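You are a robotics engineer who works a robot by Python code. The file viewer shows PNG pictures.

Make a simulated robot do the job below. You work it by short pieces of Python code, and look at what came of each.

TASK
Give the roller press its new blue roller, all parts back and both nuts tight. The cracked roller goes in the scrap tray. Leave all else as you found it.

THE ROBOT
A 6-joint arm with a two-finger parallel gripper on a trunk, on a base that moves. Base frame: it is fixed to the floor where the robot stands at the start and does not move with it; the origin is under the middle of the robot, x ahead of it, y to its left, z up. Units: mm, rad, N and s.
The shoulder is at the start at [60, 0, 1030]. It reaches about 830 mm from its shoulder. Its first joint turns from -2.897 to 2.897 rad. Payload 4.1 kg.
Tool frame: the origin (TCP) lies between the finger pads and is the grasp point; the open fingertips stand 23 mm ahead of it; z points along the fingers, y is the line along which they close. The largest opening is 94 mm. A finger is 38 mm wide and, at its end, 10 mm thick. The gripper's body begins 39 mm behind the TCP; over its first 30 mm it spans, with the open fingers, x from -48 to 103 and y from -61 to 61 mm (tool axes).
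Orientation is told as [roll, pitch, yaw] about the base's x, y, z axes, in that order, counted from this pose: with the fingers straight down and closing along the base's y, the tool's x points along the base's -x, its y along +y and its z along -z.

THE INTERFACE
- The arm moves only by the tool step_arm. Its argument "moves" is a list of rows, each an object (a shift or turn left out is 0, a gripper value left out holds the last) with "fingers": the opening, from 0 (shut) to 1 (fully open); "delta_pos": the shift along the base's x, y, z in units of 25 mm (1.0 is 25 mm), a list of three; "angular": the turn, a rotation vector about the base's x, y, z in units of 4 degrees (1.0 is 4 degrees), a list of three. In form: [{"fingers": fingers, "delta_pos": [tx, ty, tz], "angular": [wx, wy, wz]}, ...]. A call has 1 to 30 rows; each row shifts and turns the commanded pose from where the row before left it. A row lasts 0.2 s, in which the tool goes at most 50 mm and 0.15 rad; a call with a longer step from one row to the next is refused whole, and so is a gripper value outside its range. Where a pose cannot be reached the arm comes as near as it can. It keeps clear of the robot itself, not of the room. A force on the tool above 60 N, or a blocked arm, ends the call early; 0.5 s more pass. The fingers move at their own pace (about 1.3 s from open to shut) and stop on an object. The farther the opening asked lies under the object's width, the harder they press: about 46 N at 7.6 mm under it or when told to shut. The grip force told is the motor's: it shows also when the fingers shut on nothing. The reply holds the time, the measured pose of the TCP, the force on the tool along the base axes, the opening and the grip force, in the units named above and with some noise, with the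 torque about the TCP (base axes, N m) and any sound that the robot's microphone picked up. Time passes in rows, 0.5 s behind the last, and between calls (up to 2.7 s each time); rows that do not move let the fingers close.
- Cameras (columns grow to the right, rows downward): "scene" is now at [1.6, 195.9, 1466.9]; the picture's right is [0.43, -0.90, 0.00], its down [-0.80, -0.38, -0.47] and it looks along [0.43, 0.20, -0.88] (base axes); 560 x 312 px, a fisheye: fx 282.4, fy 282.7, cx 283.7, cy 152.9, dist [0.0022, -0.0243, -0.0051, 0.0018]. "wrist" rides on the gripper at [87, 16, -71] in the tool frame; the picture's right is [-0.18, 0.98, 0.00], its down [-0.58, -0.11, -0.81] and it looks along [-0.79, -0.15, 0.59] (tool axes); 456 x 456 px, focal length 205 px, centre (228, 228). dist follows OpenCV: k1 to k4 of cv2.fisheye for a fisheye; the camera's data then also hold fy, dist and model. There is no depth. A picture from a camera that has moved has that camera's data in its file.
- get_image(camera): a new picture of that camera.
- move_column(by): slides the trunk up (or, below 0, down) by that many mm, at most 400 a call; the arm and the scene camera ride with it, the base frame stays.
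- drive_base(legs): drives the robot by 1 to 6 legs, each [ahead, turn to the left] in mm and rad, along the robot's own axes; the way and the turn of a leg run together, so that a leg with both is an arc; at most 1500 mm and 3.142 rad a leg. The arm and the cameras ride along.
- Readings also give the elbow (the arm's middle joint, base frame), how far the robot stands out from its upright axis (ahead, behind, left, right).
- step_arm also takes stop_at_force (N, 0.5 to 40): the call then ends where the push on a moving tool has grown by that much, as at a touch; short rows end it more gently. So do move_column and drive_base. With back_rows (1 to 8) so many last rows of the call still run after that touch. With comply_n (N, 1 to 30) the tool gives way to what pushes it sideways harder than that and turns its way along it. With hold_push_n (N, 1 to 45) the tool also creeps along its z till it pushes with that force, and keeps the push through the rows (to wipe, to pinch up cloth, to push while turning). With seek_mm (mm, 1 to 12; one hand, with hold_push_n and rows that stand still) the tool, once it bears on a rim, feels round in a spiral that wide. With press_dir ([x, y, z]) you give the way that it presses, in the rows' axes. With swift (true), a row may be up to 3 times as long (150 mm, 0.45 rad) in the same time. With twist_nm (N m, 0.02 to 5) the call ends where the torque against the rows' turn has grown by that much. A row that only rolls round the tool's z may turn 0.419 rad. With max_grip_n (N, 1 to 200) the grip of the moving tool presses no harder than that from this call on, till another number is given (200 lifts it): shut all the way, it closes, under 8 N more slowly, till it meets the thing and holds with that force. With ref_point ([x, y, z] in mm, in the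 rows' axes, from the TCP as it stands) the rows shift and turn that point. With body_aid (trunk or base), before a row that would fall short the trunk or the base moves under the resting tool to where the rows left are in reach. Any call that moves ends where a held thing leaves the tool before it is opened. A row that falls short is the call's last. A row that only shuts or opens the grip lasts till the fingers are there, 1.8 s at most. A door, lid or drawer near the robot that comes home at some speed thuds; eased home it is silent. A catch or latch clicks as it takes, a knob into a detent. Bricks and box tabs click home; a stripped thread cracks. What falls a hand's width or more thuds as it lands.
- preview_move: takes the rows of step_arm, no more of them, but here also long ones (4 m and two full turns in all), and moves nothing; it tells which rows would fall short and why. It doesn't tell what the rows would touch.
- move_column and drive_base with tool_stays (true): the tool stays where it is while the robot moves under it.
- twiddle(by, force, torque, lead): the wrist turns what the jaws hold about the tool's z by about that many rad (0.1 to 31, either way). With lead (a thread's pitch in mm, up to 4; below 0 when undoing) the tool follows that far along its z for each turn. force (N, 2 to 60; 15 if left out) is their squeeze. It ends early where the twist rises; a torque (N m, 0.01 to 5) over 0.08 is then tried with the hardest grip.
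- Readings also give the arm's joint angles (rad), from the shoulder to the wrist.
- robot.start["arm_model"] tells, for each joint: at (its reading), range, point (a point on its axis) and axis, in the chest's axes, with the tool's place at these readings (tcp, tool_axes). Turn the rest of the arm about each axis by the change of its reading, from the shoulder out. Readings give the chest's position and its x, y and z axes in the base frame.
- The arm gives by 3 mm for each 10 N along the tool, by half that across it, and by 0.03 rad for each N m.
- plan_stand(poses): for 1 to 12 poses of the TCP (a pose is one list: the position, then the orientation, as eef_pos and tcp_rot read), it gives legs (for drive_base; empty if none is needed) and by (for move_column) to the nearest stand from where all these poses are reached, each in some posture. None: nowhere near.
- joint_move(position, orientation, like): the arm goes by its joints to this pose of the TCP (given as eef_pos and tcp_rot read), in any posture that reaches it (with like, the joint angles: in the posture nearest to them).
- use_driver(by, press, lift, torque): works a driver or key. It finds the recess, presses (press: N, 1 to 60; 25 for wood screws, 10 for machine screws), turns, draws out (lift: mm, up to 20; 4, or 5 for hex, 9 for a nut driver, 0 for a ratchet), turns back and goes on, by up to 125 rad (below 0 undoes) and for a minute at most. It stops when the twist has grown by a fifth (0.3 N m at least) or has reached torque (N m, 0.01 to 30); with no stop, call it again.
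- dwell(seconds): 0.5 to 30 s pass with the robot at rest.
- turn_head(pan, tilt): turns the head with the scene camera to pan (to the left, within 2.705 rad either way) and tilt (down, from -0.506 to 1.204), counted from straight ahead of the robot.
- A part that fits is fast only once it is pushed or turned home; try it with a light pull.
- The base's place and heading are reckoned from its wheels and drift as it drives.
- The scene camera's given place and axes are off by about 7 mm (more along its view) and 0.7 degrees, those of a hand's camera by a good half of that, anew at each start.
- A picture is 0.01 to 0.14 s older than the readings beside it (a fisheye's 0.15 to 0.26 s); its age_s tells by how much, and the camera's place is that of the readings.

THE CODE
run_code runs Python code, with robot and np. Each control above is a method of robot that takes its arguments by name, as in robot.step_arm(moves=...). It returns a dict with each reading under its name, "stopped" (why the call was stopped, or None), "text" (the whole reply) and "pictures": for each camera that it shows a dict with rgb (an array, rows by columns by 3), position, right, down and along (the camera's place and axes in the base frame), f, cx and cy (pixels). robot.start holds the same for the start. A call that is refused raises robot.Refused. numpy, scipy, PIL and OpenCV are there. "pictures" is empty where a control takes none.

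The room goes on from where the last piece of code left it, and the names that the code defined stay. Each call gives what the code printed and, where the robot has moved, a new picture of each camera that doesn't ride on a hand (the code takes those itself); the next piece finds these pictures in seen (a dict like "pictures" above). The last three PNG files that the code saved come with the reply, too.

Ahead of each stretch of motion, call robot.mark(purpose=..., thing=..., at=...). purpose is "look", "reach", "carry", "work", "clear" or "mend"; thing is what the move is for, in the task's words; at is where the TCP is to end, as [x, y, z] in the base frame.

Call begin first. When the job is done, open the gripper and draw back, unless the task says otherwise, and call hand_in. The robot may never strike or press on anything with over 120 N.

Request:
begin()

```text
The code runs in /workdir/runs/start0.
t: 0.0
eef_pos: [396.2, -158.2, 1093.4]
tcp_rot: [0.0, 0.0, -0.001]
force: [0.5, -0.8, -0.3]
ft_torque: [0.04, 0.0, -0.01]
finger_gap: 93.9
gripper_force: 0.1
joint angles: [0.44, 0.014, 0.0, 1.874, 0.0, 1.253, -0.44]
elbow: [98.7, -16.9, 1341.9]
trunk travel left (down, up): [-460.0, 130.0]
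robot x, y, heading: [0.8, 0.5, -0.0]
stands out: [446.0, 257.0, 300.0, 268.0]
chest position: [-0.0, 0.7, 1029.6]
chest axes: [[1.0, 0.0, 0.0], [0.0, 1.0, 0.0], [0.0, 0.0, 1.0]]
head pan, tilt: [0.445, 1.08]
at 0 s; pictures: scene
```

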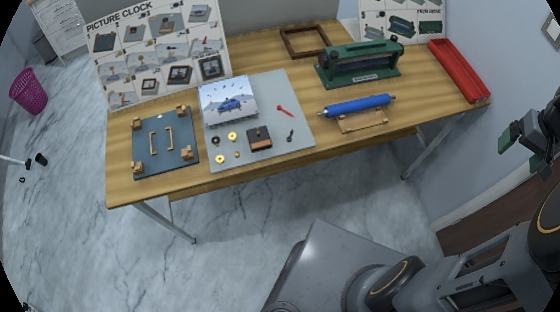

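```python
import cv2, json
from PIL import Image
s=robot.start
for k,v in s.items():
    if k not in('pictures','text'): print(k,v)
for c,p in s['pictures'].items():
    print(c,{k:v for k,v in p.items() if k!='rgb'})
r=robot.get_image(camera='scene'); 
p=r['pictures']['scene']
Image.fromarray(p['rgb']).resize((1680,936),Image.LANCZOS).save('a.png')
r=robot.get_image(camera='wrist'); 
p=r['pictures']['wrist'];print({k:v for k,v in p.items() if k!='rgb'})
Image.fromarray(p['rgb']).resize((912,912),Image.LANCZOS).save('b.png')
```

```text
stopped None
t 0.0
eef_pos [396.2, -158.2, 1093.4]
tcp_rot [0.0, 0.0, -0.001]
force [0.5, -0.8, -0.3]
ft_torque [0.04, 0.0, -0.01]
finger_gap 93.9
gripper_force 0.1
joint angles [0.44, 0.014, 0.0, 1.874, 0.0, 1.253, -0.44]
elbow [98.7, -16.9, 1341.9]
trunk travel left (down, up) [-460.0, 130.0]
robot x, y, heading [0.8, 0.5, -0.0]
stands out [446.0, 257.0, 300.0, 268.0]
chest position [-0.0, 0.7, 1029.6]
chest axes [[1.0, 0.0, 0.0], [0.0, 1.0, 0.0], [0.0, 0.0, 1.0]]
head pan, tilt [0.445, 1.08]
arm_model {'at': [0.43965, 0.01431, 0.0, 1.87396, -0.00017, 1.25315, -0.43947], 'range': [[-2.86234, 2.86234], [-1.46608, 2.05949], [0.0, 0.0], [0.03491, 2.56563], [-2.86234, 2.86234], [-2.00713, 2.00713], [-3.00197, 3.00197]], 'point': [[60.0, 0.0, -160.8], [60.0, 0.0, 0.1], [61.2, -0.6, 93.7], [96.9, -17.4, 311.7], [199.8, -65.8, 312.4], [396.7, -158.4, 240.9], [396.7, -158.4, 170.9]], 'axis': [[0.0, 0.0, -1.0], [0.4256, 0.9049, 0.0], [0.0, 0.0, 0.0], [0.4256, 0.9049, 0.0], [0.8597, -0.4043, -0.3122], [0.4256, 0.9049, -0.0001], [0.0, -0.0001, -1.0]], 'slides': [False, False, False, False, False, False, False], 'tcp': [396.7, -158.4, 63.9], 'tool_axes': [[-1.0, 0.0, 0.0], [0.0, 1.0, -0.0001], [0.0, -0.0001, -1.0]]}
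scene {'position': array([   1.6,  195.9, 1466.9]), 'right': array([ 0.4311, -0.9023,  0.    ]), 'down': array([-0.7957, -0.3802, -0.4715]), 'along': array([ 0.4255,  0.2032, -0.8818]), 'f': 282.4, 'cx': 283.7, 'cy': 152.9, 'fy': 282.7, 'dist': array([ 0.0022, -0.0243, -0.0051,  0.0018]), 'model': 'fisheye', 'age_s': 0.213}
wrist {'position': array([ 309.8, -141.5, 1166.1]), 'right': array([0.1834, 0.983 , 0.0017]), 'down': array([ 0.5822, -0.1101,  0.8055]), 'along': array([ 0.7921, -0.1468, -0.5925]), 'f': 205.0, 'cx': 228.0, 'cy': 228.0, 'age_s': 0.02}
{'position': array([ 309.8, -141.5, 1166.1]), 'right': array([0.1834, 0.983 , 0.0017]), 'down': array([ 0.5822, -0.1101,  0.8055]), 'along': array([ 0.7921, -0.1468, -0.5925]), 'f': 205.0, 'cx': 228.0, 'cy': 228.0, 'age_s': 0.02}
at 0 s; pictures: a.png, b.png
```

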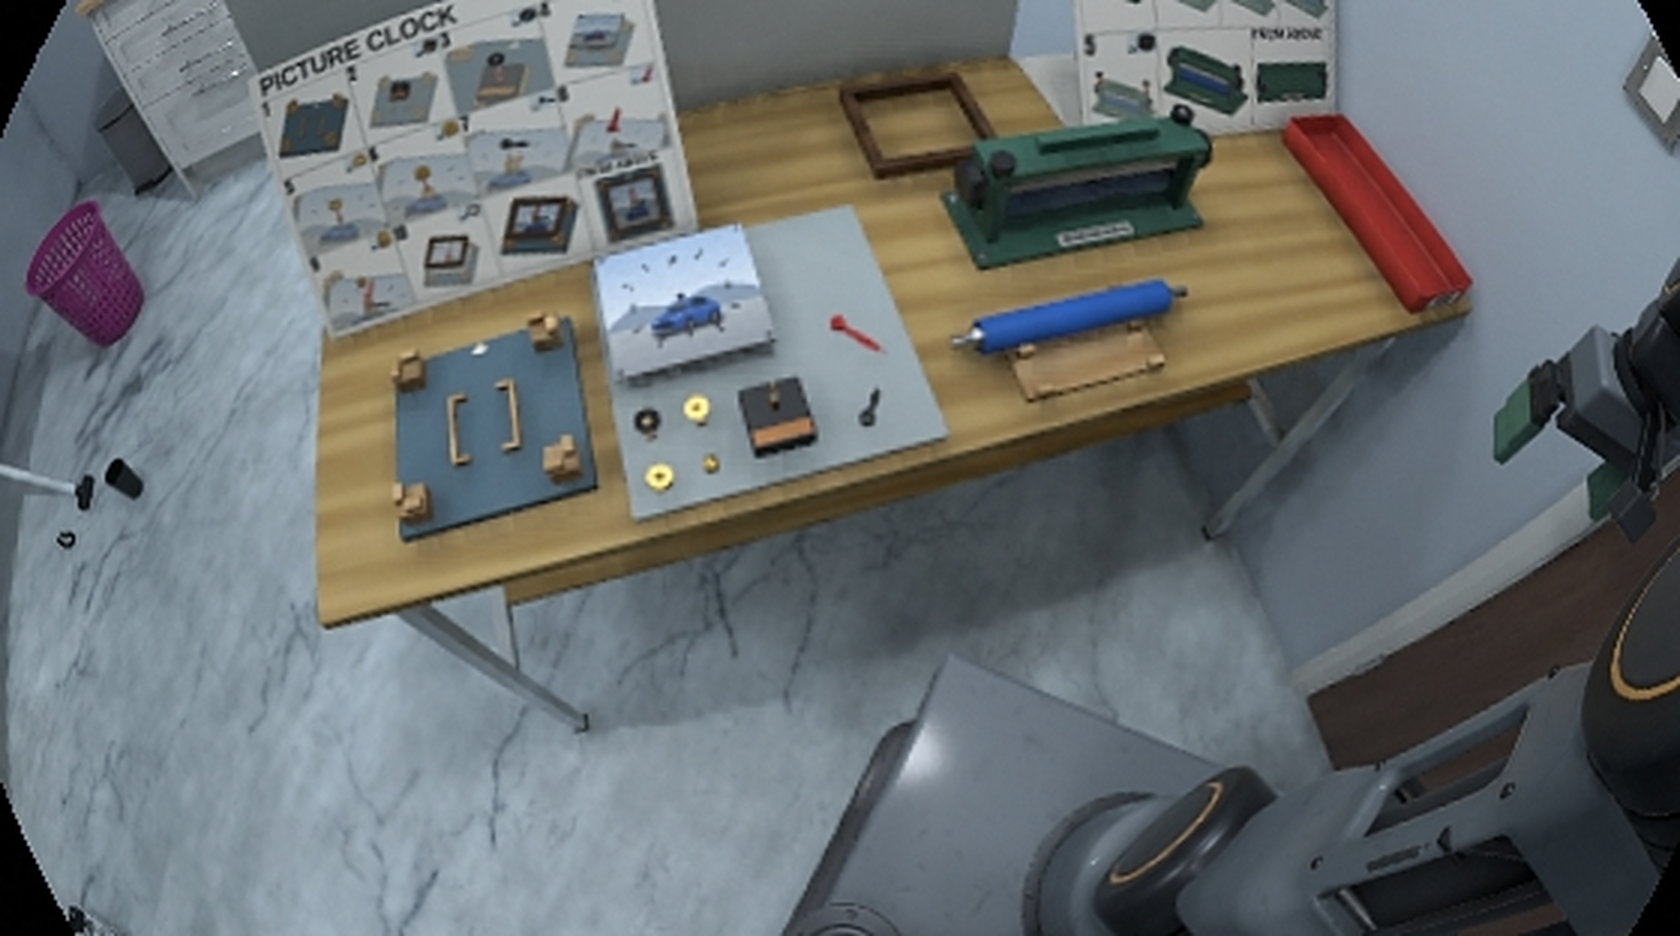

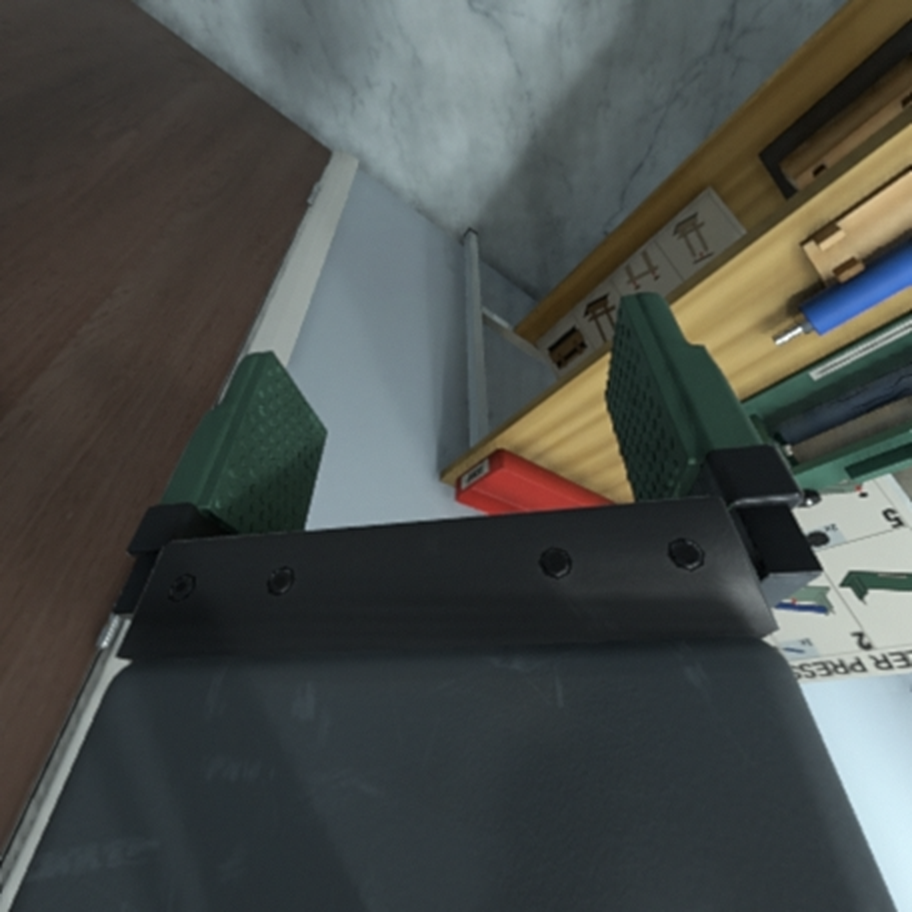

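```python
def ray(p,u,v):
    if p.get('model')=='fisheye':
        K=np.array([[p['f'],0,p['cx']],[0,p['fy'],p['cy']],[0,0,1]])
        x,y=cv2.fisheye.undistortPoints(np.array([[[u,v]]],float),K,np.array(p['dist'],float))[0,0]
    else:
        x=(u-p['cx'])/p['f'];y=(v-p['cy'])/p['f']
    d=x*np.array(p['right'])+y*np.array(p['down'])+np.array(p['along'])
    return d/np.linalg.norm(d)
def onz(p,u,v,z):
    d=ray(p,u,v);o=np.array(p['position']);return o+d*(z-o[2])/d[2]
def proj(p,P):
    P=np.atleast_2d(np.array(P,float))-np.array(p['position'])
    x=P@np.array(p['right']);y=P@np.array(p['down']);z=P@np.array(p['along'])
    if p.get('model')=='fisheye':
        r=np.hypot(x,y)+1e-9;th=np.arctan2(r,z);k=p['dist']
        td=th*(1+k[0]*th**2+k[1]*th**4+k[2]*th**6+k[3]*th**8)
        return np.stack([p['cx']+p['f']*td*x/r,p['cy']+p['fy']*td*y/r],-1)
    return np.stack([p['cx']+p['f']*x/z,p['cy']+p['f']*y/z],-1)
def tri(obs):
    A=np.zeros((3,3));b=np.zeros(3)
    for p,u,v in obs:
        d=ray(p,u,v);M=np.eye(3)-np.outer(d,d);A+=M;b+=M@np.array(p['position'])
    X=np.linalg.solve(A,b)
    return X,[np.round(proj(p,X)[0]-[u,v],1).tolist() for p,u,v in obs]
def grab(cam,n=1):
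    ps=[robot.get_image(camera=cam)['pictures'][cam] for i in range(n)]
    p=dict(ps[-1]);p['rgb']=np.mean([q['rgb'].astype(float) for q in ps],0).round().astype(np.uint8);return p
def crop(p,x0,y0,x1,y1,s,name,grid=True,gam=1.0):
    im=p['rgb'][y0:y1,x0:x1]
    if gam!=1: im=(255*(im/255.)**gam).astype(np.uint8)
    im=cv2.resize(im,None,fx=s,fy=s,interpolation=cv2.INTER_CUBIC).copy()
    if grid:
        st=10 if s>=5 else 20
        for x in range((x0//st+1)*st,x1,st):
            X=int((x-x0+.5)*s);cv2.line(im,(X,0),(X,8),(255,255,0),1);cv2.putText(im,str(x),(X-12,20),0,.38,(255,255,0),1)
        for y in range((y0//st+1)*st,y1,st):
            Y=int((y-y0+.5)*s);cv2.line(im,(0,Y),(8,Y),(255,255,0),1);cv2.putText(im,str(y),(10,Y+4),0,.38,(255,255,0),1)
    Image.fromarray(im).save(name)
S0=grab('scene',6);W0=grab('wrist',4)
robot.mark(purpose='look',thing='roller press and its guide sheet',at=[396,-158,1093])
r=robot.turn_head(pan=-0.1,tilt=0.65);print(r['text'])
S1=grab('scene',8)
crop(S1,0,0,560,312,3,'a.png')
crop(S1,220,50,400,200,8,'b.png')
```

```text
t: 1.4
eef_pos: [396.2, -158.2, 1093.4]
tcp_rot: [0.0, 0.0, -0.001]
force: [-1.1, -0.3, -1.2]
ft_torque: [0.0, -0.02, 0.02]
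finger_gap: 93.9
gripper_force: 0.1
joint angles: [0.44, 0.014, 0.0, 1.874, 0.0, 1.253, -0.44]
elbow: [98.7, -16.9, 1341.9]
trunk travel left (down, up): [-460.0, 130.0]
robot x, y, heading: [0.8, 0.5, -0.0]
stands out: [446.0, 257.0, 276.0, 268.0]
chest position: [-0.0, 0.7, 1029.6]
chest axes: [[1.0, 0.0, 0.0], [0.0, 1.0, 0.0], [0.0, 0.0, 1.0]]
head pan, tilt: [-0.099, 0.649]
at 1 s; pictures: scene, a.png, b.png
```

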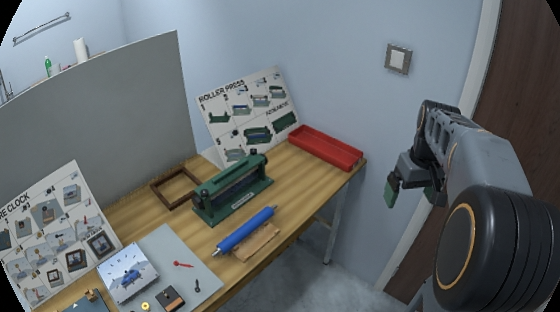

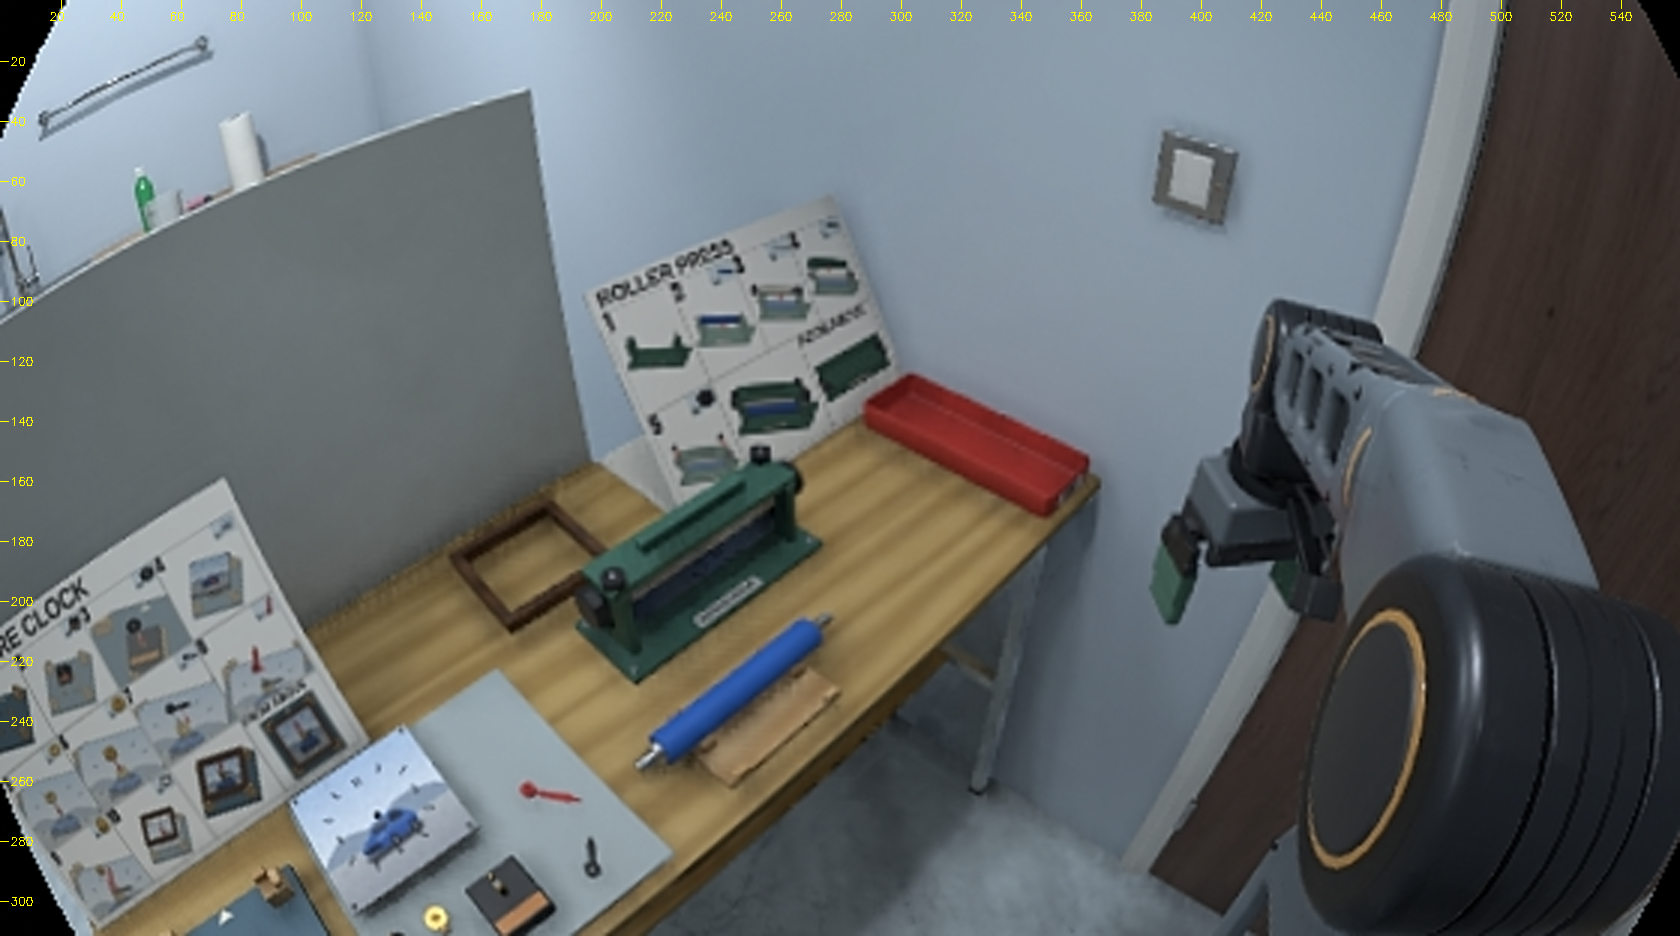

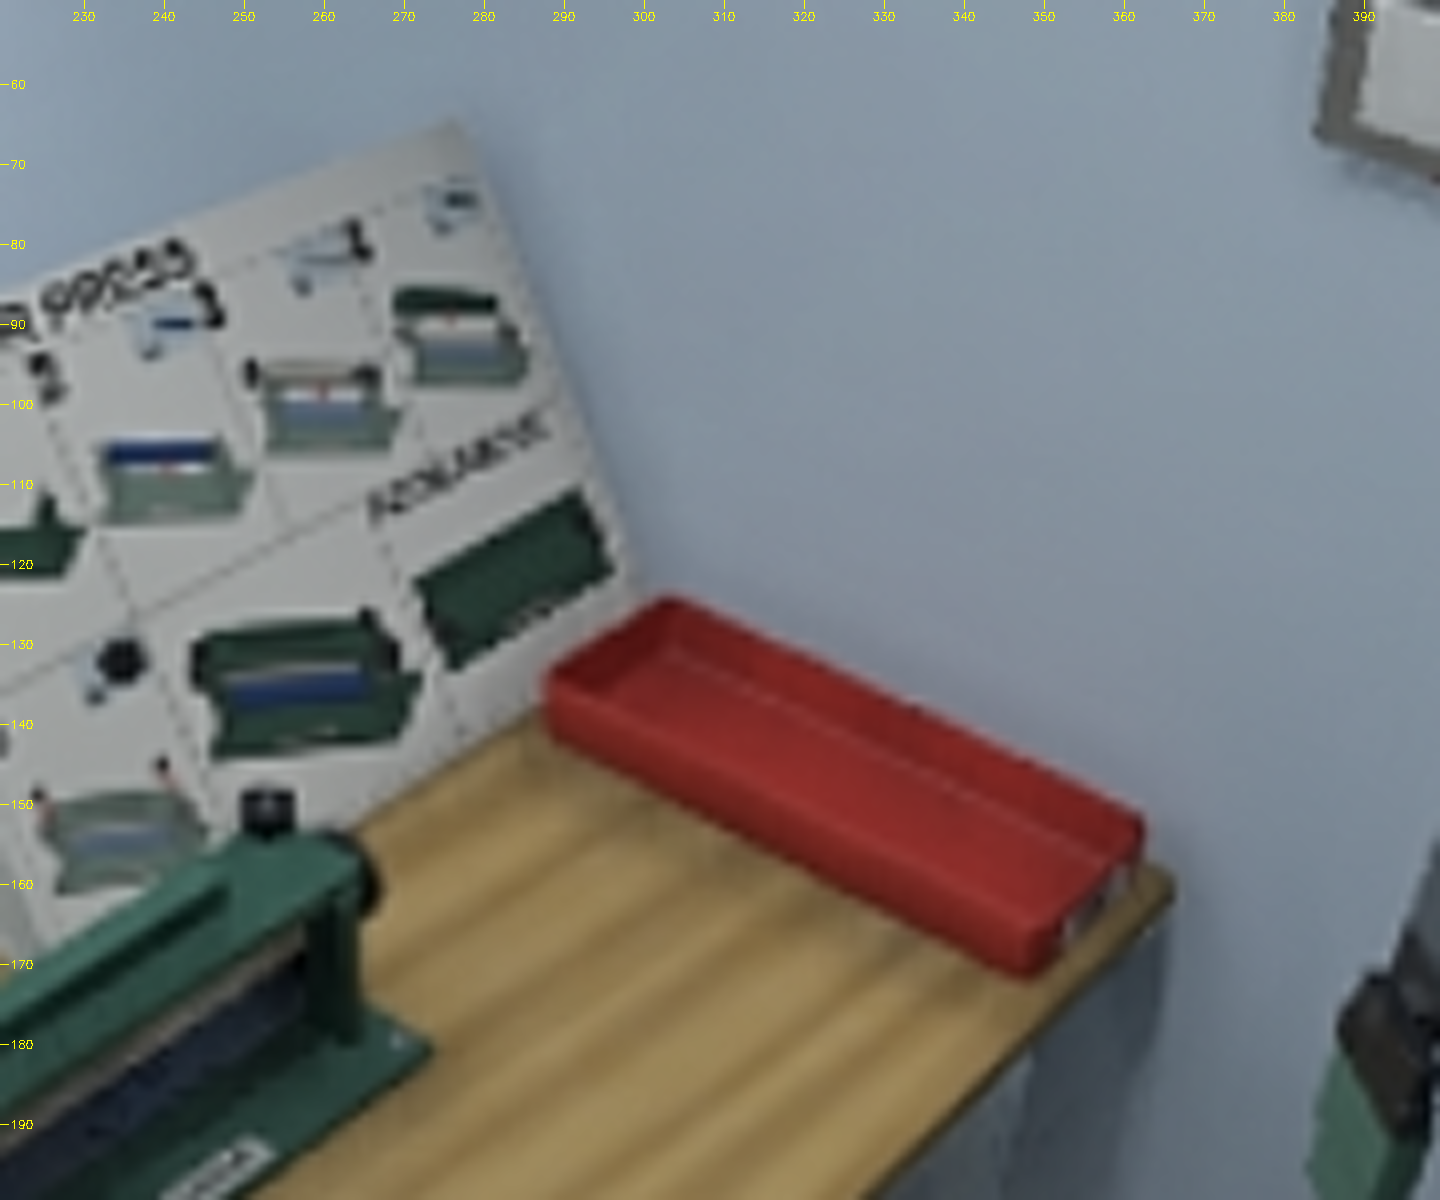

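```python
print({k:v for k,v in S1.items() if k!='rgb'})
crop(S1,180,135,300,275,9,'a.png',gam=.7)
crop(S0,300,20,430,140,10,'b.png',gam=.7)
crop(W0,200,60,456,360,4,'c.png',gam=.7)
```

```text
{'position': array([  32.8,  157.2, 1502.3]), 'right': array([-0.0985, -0.9951,  0.    ]), 'down': array([-0.6013,  0.0595, -0.7968]), 'along': array([ 0.793 , -0.0785, -0.6042]), 'f': 282.4, 'cx': 283.7, 'cy': 152.9, 'fy': 282.7, 'dist': array([ 0.0022, -0.0243, -0.0051,  0.0018]), 'model': 'fisheye', 'age_s': 0.206}
at 1 s; pictures: a.png, b.png, c.png
```

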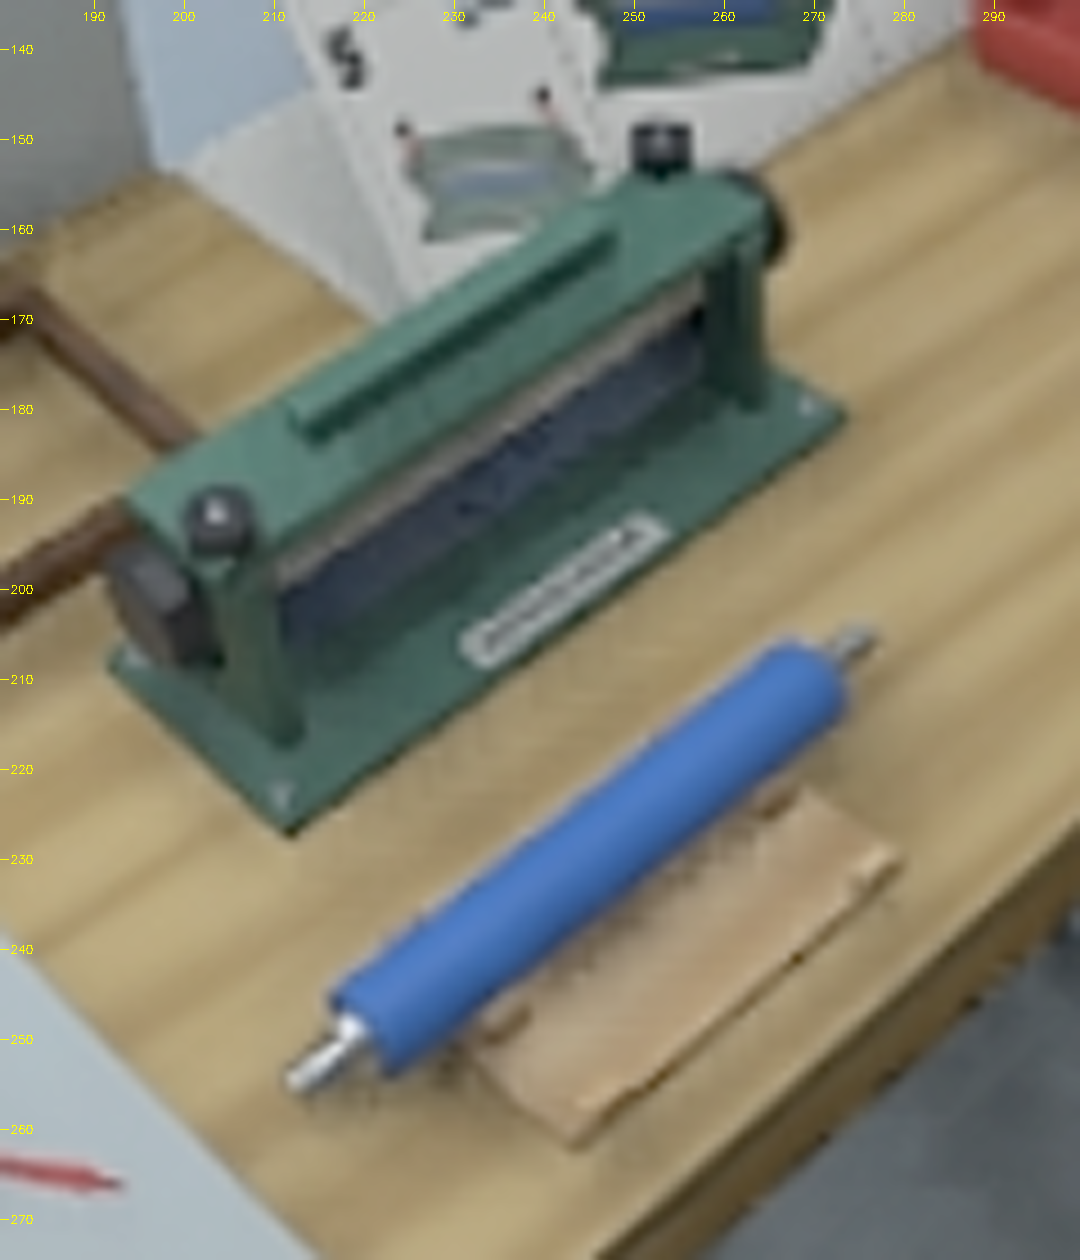

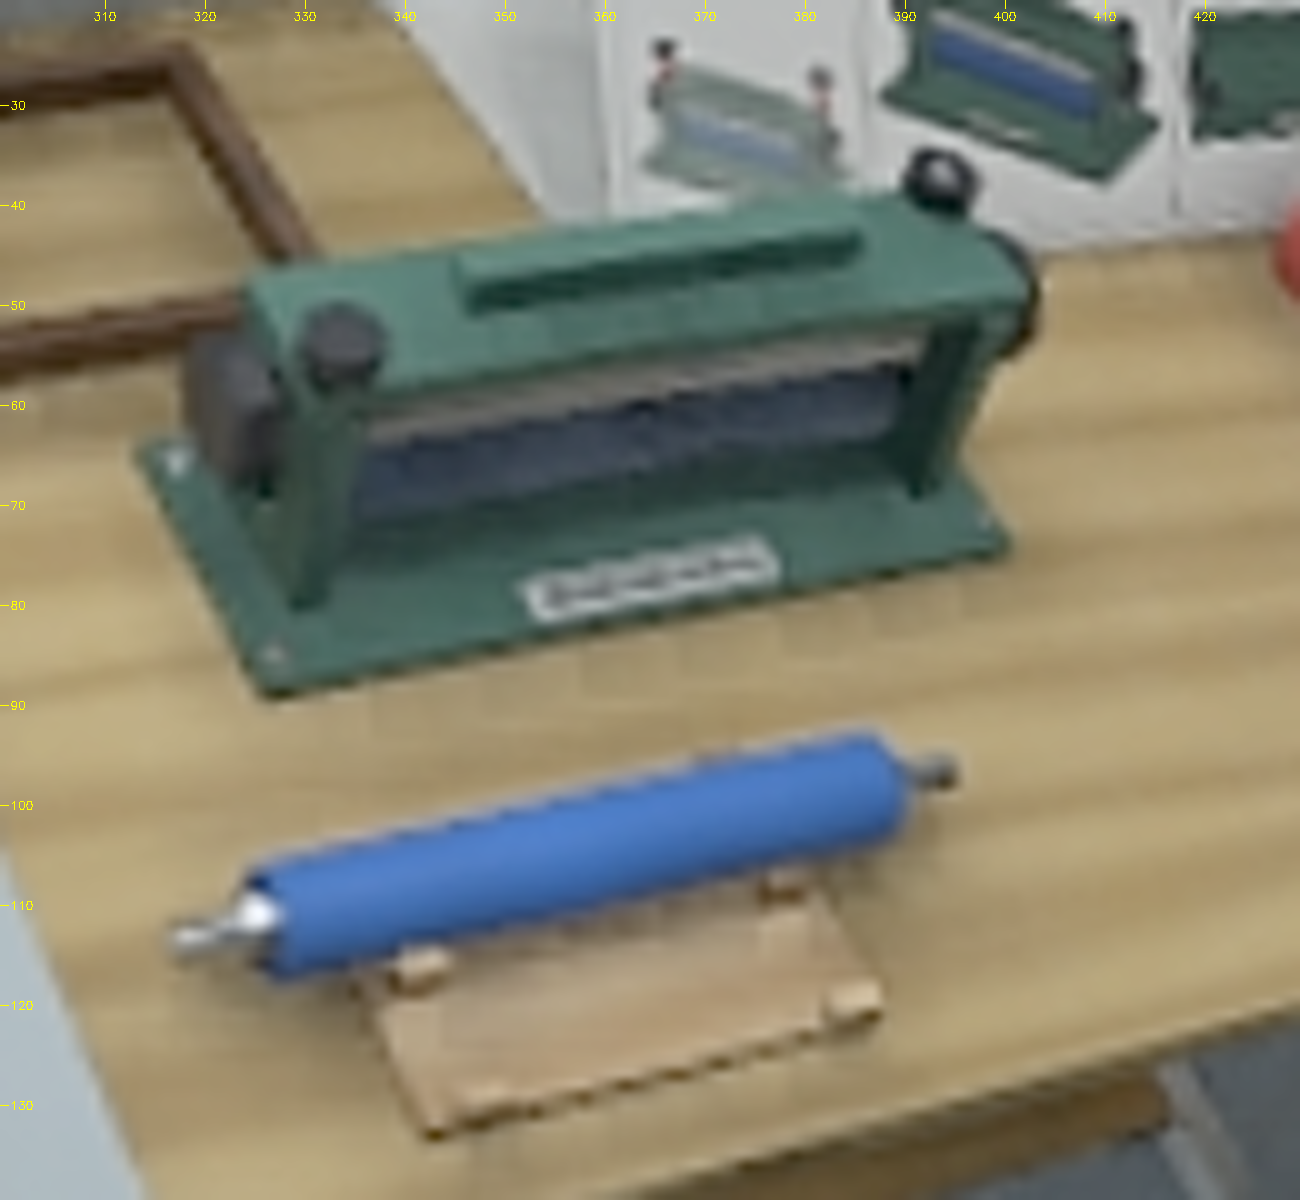

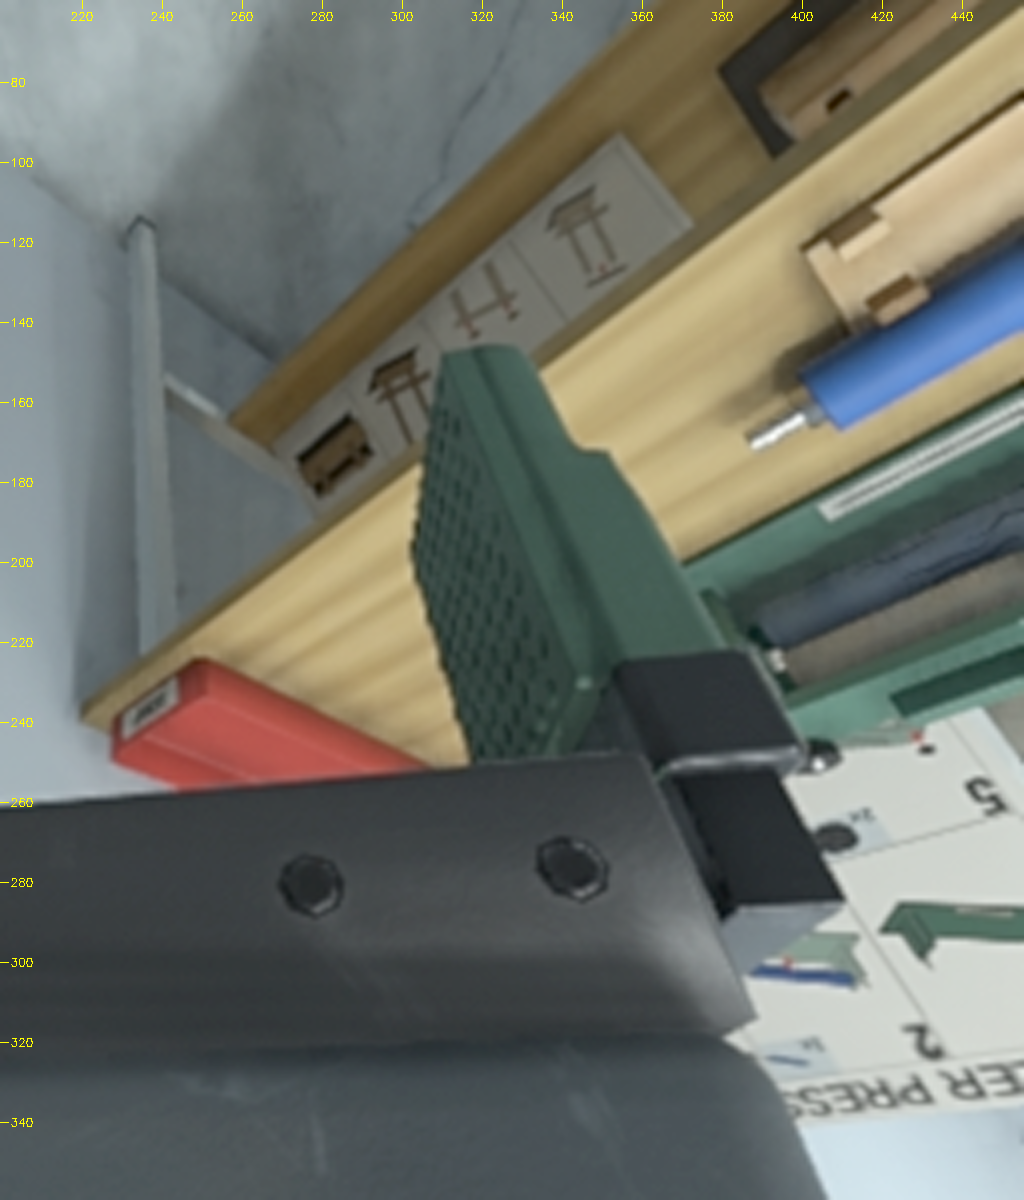

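```python
np.set_printoptions(precision=1,suppress=True)
print('axle',tri([(S1,276.5,205.3),(S0,395,96.7),(W0,386.5,170)]))
print('cradle',tri([(S1,279.5,230),(S0,388,121),(W0,400.5,122)]))
print('table',tri([(S1,366,159.5),(W0,220.5,239)]))
print('nutR',tri([(S1,253,149.7),(S0,393.5,37),(W0,404,250)]))
print('tray',tri([(S1,348,171.5),(W0,249,224)]))
print('leg',tri([(S1,326,264),(W0,235,114.5)]))
for zt in (730,750):
  for n,(p,u,v) in dict(tabFR=(S1,366,159.5),tabFL=(S0,106.5,207),tabBR=(S0,336,19),baseFL=(S1,211.7,227.3),baseFR=(S1,273.5,181),baseBL=(S1,191.5,209),crFL=(S1,243.5,262),crFR=(S1,279.5,230.5),trFL=(S1,348,171.5),trBL=(S1,288,141),matFR=(S1,224,285),matBR=(S1,166,223),frame=(S1,171,210)).items(): print(n,onz(p,u,v,zt))
for u,v in[(375,287),(326,264),(410,305)]:print(onz(S1,u,v,0))
for u,v in[(195,242),(402,180),(433,229)]:print(onz(S0,u,v,0))
for u,v in[(166,75),(70,2)]:print(onz(W0,u,v,0))
```

```text
axle (array([626. , 119.5, 838.6]), [[0.5, 1.9], [-0.4, -0.1], [-0.1, 3.3]])
cradle (array([540.9, 116.7, 819.2]), [[0.9, 2.4], [-0.4, -0.1], [0.3, 4.7]])
table (array([ 910.7, -282. ,  766.6]), [[-0.5, 0.9], [-0.5, 1.2]])
nutR (array([798.6, 185. , 929.5]), [[0.2, 2.5], [-0.4, -0.8], [-0.6, 2.8]])
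tray (array([ 818.1, -171.1,  786.9]), [[-0.4, 1.5], [-0.4, 2.0]])
leg (array([ 868.7, -193.5,  -17.6]), [[1.6, 2.1], [1.8, 2.7]])
tabFR [ 960.8 -308.2  730. ]
tabFL [-53.  781.5 730. ]
tabBR [1074.4  447.6  730. ]
baseFL [645.4 348.1 730. ]
baseFR [864.8 116.  730. ]
baseBL [735.7 433.5 730. ]
crFL [499. 237. 730.]
crFR [615.5 113.8 730. ]
trFL [ 889.9 -201.5  730. ]
trBL [1138.3   27.   730. ]
matFR [419.1 296.9 730. ]
matBR [669.7 523.7 730. ]
frame [733.5 515.6 730. ]
tabFR [ 936.7 -296.1  750. ]
tabFL [-51.5 765.6 750. ]
tabBR [1045.2  440.7  750. ]
baseFL [629.6 343.2 750. ]
baseFR [843.3 117.1 750. ]
baseBL [717.5 426.4 750. ]
crFL [487.  234.9 750. ]
crFR [600.4 114.9 750. ]
trFL [ 867.7 -192.2  750. ]
trBL [1109.7   30.4  750. ]
matFR [409.1 293.3 750. ]
matBR [653.2 514.2 750. ]
frame [715.3 506.4 750. ]
[ 666.4 -440.2    0. ]
[ 875.6 -182.9    0. ]
[ 497.2 -617.     0. ]
[ 17.6 729.3   0. ]
[ 848.3 -181.1    0. ]
[ 632.  -457.7    0. ]
[ 604.8 -494.9    0. ]
[ 316.8 -757.7    0. ]
at 1 s; pictures: none, as the robot has not moved
```

```python
H=0.753
N=np.array([np.cos(H),np.sin(H),0]);L=np.array([-np.sin(H),np.cos(H),0]);Z=np.array([0,0,1.])
def T(P): P=np.array(P,float);return np.array([P@N,P@L,P[2]])
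def B(a,l,z): return a*N+l*L+z*Z
for z in (200,250,300,350): print(z,onz(S0,317,219,z),onz(S0,262,311,z))
from scipy.optimize import least_squares
def sim(legs):
    x=np.zeros(3);out=[]
    for d,t in legs:
        for i in range(40):
            h=x[2]+t/80;x=x+[d/40*np.cos(h),d/40*np.sin(h),t/40];out.append(x)
    return np.array(out)
goal=B(150,-320,0)
for arc in (0,100,200,300,400):
    f=lambda q: sim([[0,q[0]],[q[1],0],[arc,H-q[0]]])[-1,:2]-goal[:2]
    q=least_squares(f,[-.5,200]).x;tr=sim([[0,q[0]],[q[1],0],[arc,H-q[0]]])
    res=[]
    for pt in [(446,-220),(280,-268),(-257,-268),(280,268)]:
        P=np.stack([tr[:,0]+pt[0]*np.cos(tr[:,2])-pt[1]*np.sin(tr[:,2]),tr[:,1]+pt[0]*np.sin(tr[:,2])+pt[1]*np.cos(tr[:,2])],1)
        res.append((round((P@L[:2]).min()),round((P@N[:2]).max())))
    print(arc,round(q[0],3),round(q[1]),res)
```

```text
200 [367.3 200.1 200. ] [-119.   241.1  200. ]
250 [352.9 200.  250. ] [-114.2  239.3  250. ]
300 [338.4 199.8 300. ] [-109.5  237.6  300. ]
350 [324.  199.6 350. ] [-104.7  235.8  350. ]
0 -0.379 353 [(-817, 596), (-708, 430), (-588, -107), (-460, 538)]
100 -0.539 275 [(-779, 596), (-687, 430), (-588, -107), (-459, 489)]
200 -0.736 197 [(-755, 596), (-676, 430), (-588, -107), (-454, 460)]
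300 -0.986 120 [(-741, 596), (-669, 430), (-588, -107), (-439, 446)]
400 -1.322 39 [(-735, 596), (-666, 430), (-588, -107), (-417, 440)]
at 1 s; pictures: none, as the robot has not moved
```

```python
from scipy.spatial.transform import Rotation as Ro, Slerp
R0=np.diag([-1.,1,-1])
last=r
def Rtool(r): return Ro.from_euler('xyz',r['tcp_rot']).as_matrix()@R0
def brief(r):
    global last;last=r
    print('t',r['t'],'T',T(r['eef_pos']),'rot',np.round(np.degrees(np.array(r['tcp_rot'])-[0,0,H]),1).tolist(),'F',T(r['force']),'M',np.round(T(r['ft_torque']),2).tolist(),'gap',r['finger_gap'],'g',r['gripper_force'],'q',r['joint angles'],'stop',r['stopped'])
    known=('t','eef_pos','tcp_rot','force','ft_torque','finger_gap','gripper_force','joint angles','elbow','trunk travel left (down, up)','robot x, y, heading','stands out','chest position','chest axes','head pan, tilt')
    for ln in r['text'].split('\n'):
        if ln.split(':')[0] not in known: print('  >>',ln)
    return r
print(T(tri([(W0,257,164),(S1,314,217)])[0]))
robot.mark(purpose='reach',thing='roller press',at=[370,20,1093])
n=12
w=np.sin(np.pi*(np.arange(n)+.5)/n)**.5;w/=w.sum()
rows=[dict(delta_pos=(np.array([-26,178,0])*k/25).tolist(),angular=[0,0,float(-70*k/4)]) for k in w]
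print(robot.preview_move(moves=rows)['text'])
```

```text
[ 648.  -757.8  295.6]
every row is in reach
at 1 s; pictures: scene
```

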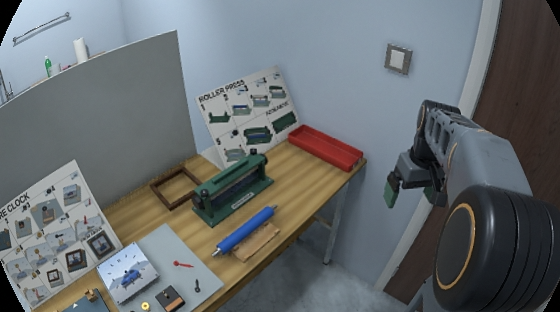

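```python
def line_al(obs):
    # a line along L seen in several pictures -> (a,z)
    A=[];b=[]
    for p,u,v in obs:
        d=T(ray(p,u,v));o=T(p['position']);nn=np.array([d[2],-d[0]]);nn/=np.linalg.norm(nn);A.append(nn);b.append(nn@o[[0,2]])
    return np.linalg.lstsq(np.array(A),np.array(b),rcond=None)[0]
print('shelf',line_al([(S0,170,201),(S0,416,132),(W0,257,164),(W0,360,60)]))
print('table',line_al([(S0,110,204),(S0,340,143),(W0,281,189),(W0,373,116)]))
```

```text
shelf [708.8 149.3]
table [503.9 715.5]
at 1 s; pictures: none, as the robot has not moved
```

```python
print('shelf',line_al([(S0,414,133),(W0,257,164)]),line_al([(S0,340,156),(W0,360,60)]))
print('table',line_al([(S0,440,116),(W0,281,189)]),line_al([(S0,340,143),(W0,440,66)]))
crop(S0,280,80,520,230,6,'a.png',gam=.7)
crop(S1,200,140,420,312,6,'b.png',gam=.6)
```

```text
shelf [667.3 225.3] [673.1 207.8]
table [473.3 752.2] [483.6 745.9]
at 1 s; pictures: a.png, b.png
```

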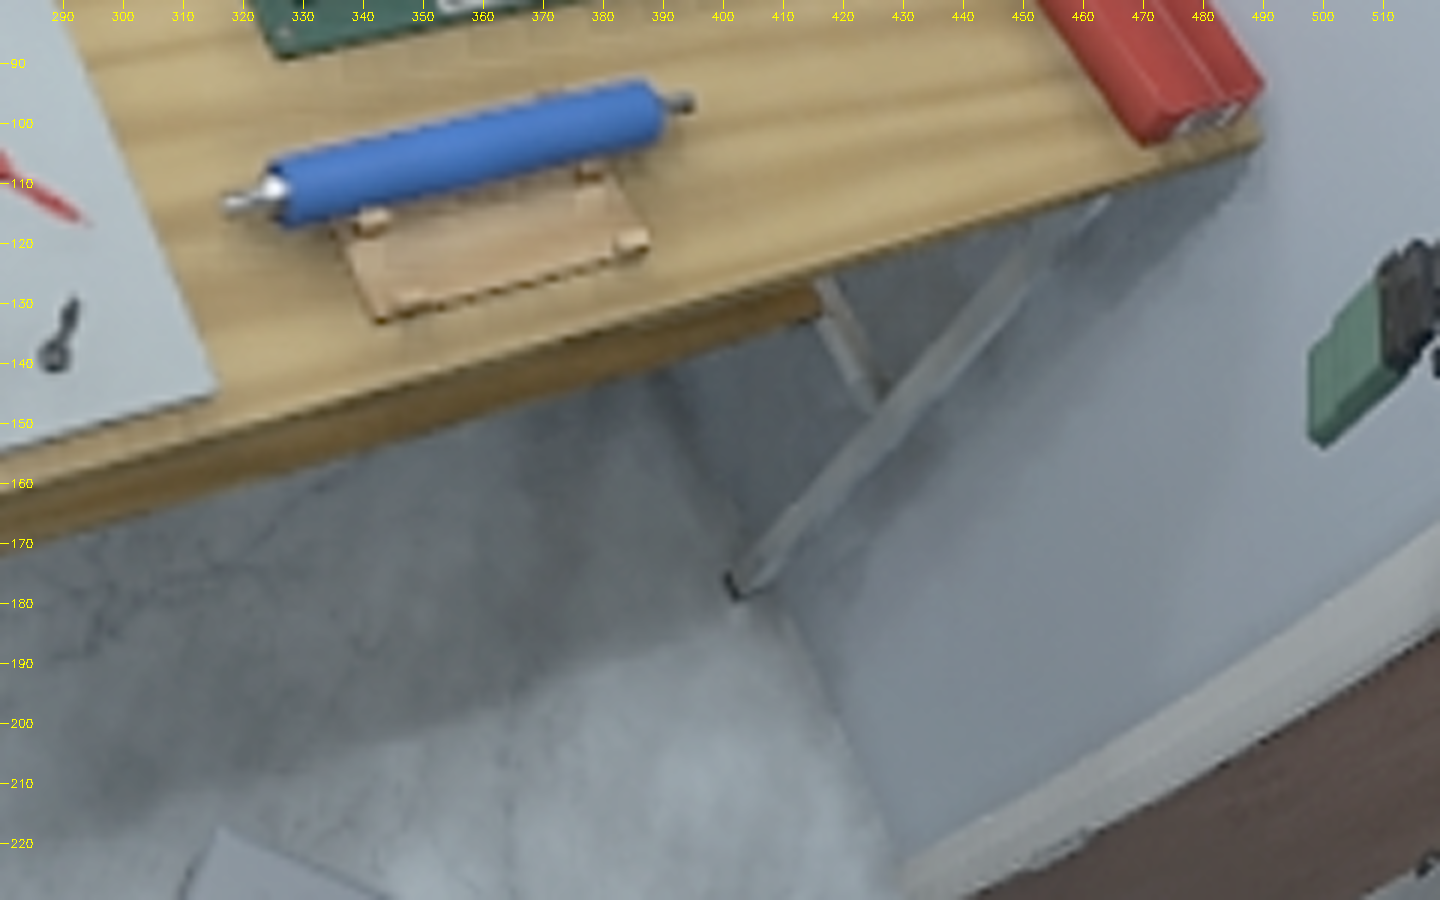

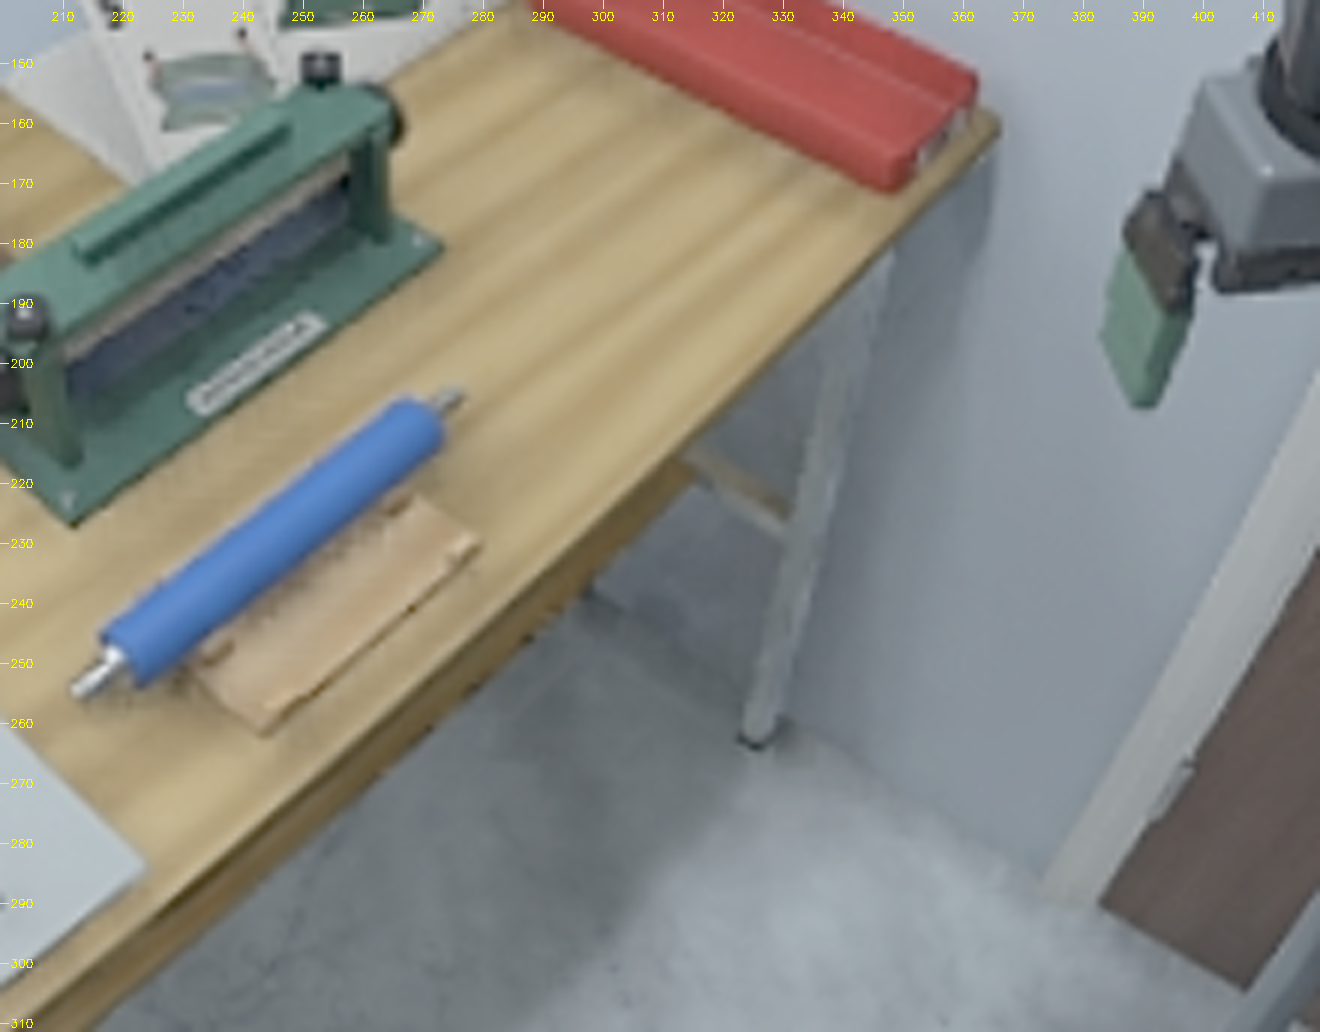

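```python
goal=B(165,-325,0);arc=120
f=lambda q: sim([[0,q[0]],[q[1],0],[arc,H-q[0]]])[-1,:2]-goal[:2]
q=least_squares(f,[-.5,200]).x;print(q)
robot.mark(purpose='reach',thing='roller press',at=B(165+360,-325-20,1093).tolist())
n=6
w=np.sin(np.pi*(np.arange(n)+.5)/n)**.7;w/=w.sum()
rows=[dict(delta_pos=(np.array([-36,138,0])*k/25).tolist()) for k in w]
brief(robot.step_arm(moves=rows))
r=robot.drive_base(legs=[[0,float(q[0])],[float(q[1]),0],[arc,float(H-q[0])]]);print(r['text'])
r=robot.turn_head(pan=-0.3,tilt=0.85);last=r
S2=grab('scene',8);W2=grab('wrist',4)
crop(S2,120,40,460,250,5,'a.png',gam=.8)
crop(W2,0,0,456,300,3,'b.png',gam=.8)
```

```text
[ -0.5 268.7]
t 2.9 T [ 249.5 -260.3 1093.2] rot [-0.1, -0.1, -43.2] F [ 0.6 -0.1  0.2] M [-0.0, 0.01, 0.0] gap 93.9 g 0.0 q [0.065, -0.209, 0.0, 2.105, -0.002, 1.244, -0.063] stop None
  >> joints allow a turn about the tool's z of: [2.967, -2.793]
t: 9.5
eef_pos: [626.8, 106.0, 1092.7]
tcp_rot: [0.001, 0.001, 0.749]
force: [-0.2, 0.0, 0.6]
ft_torque: [-0.01, 0.03, 0.03]
finger_gap: 93.9
gripper_force: 0.1
joint angles: [0.066, -0.206, 0.0, 2.103, 0.0, 1.244, -0.066]
elbow: [370.9, -103.1, 1342.4]
trunk travel left (down, up): [-460.0, 130.0]
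robot x, y, heading: [348.5, -123.0, 0.748]
stands out: [410.0, 259.0, 276.0, 268.0]
chest position: [348.6, -124.0, 1030.1]
chest axes: [[0.7329, 0.6803, -0.0002], [-0.6803, 0.7329, 0.0], [0.0001, 0.0001, 1.0]]
head pan, tilt: [-0.099, 0.649]
at 11 s; pictures: scene, a.png, b.png
```

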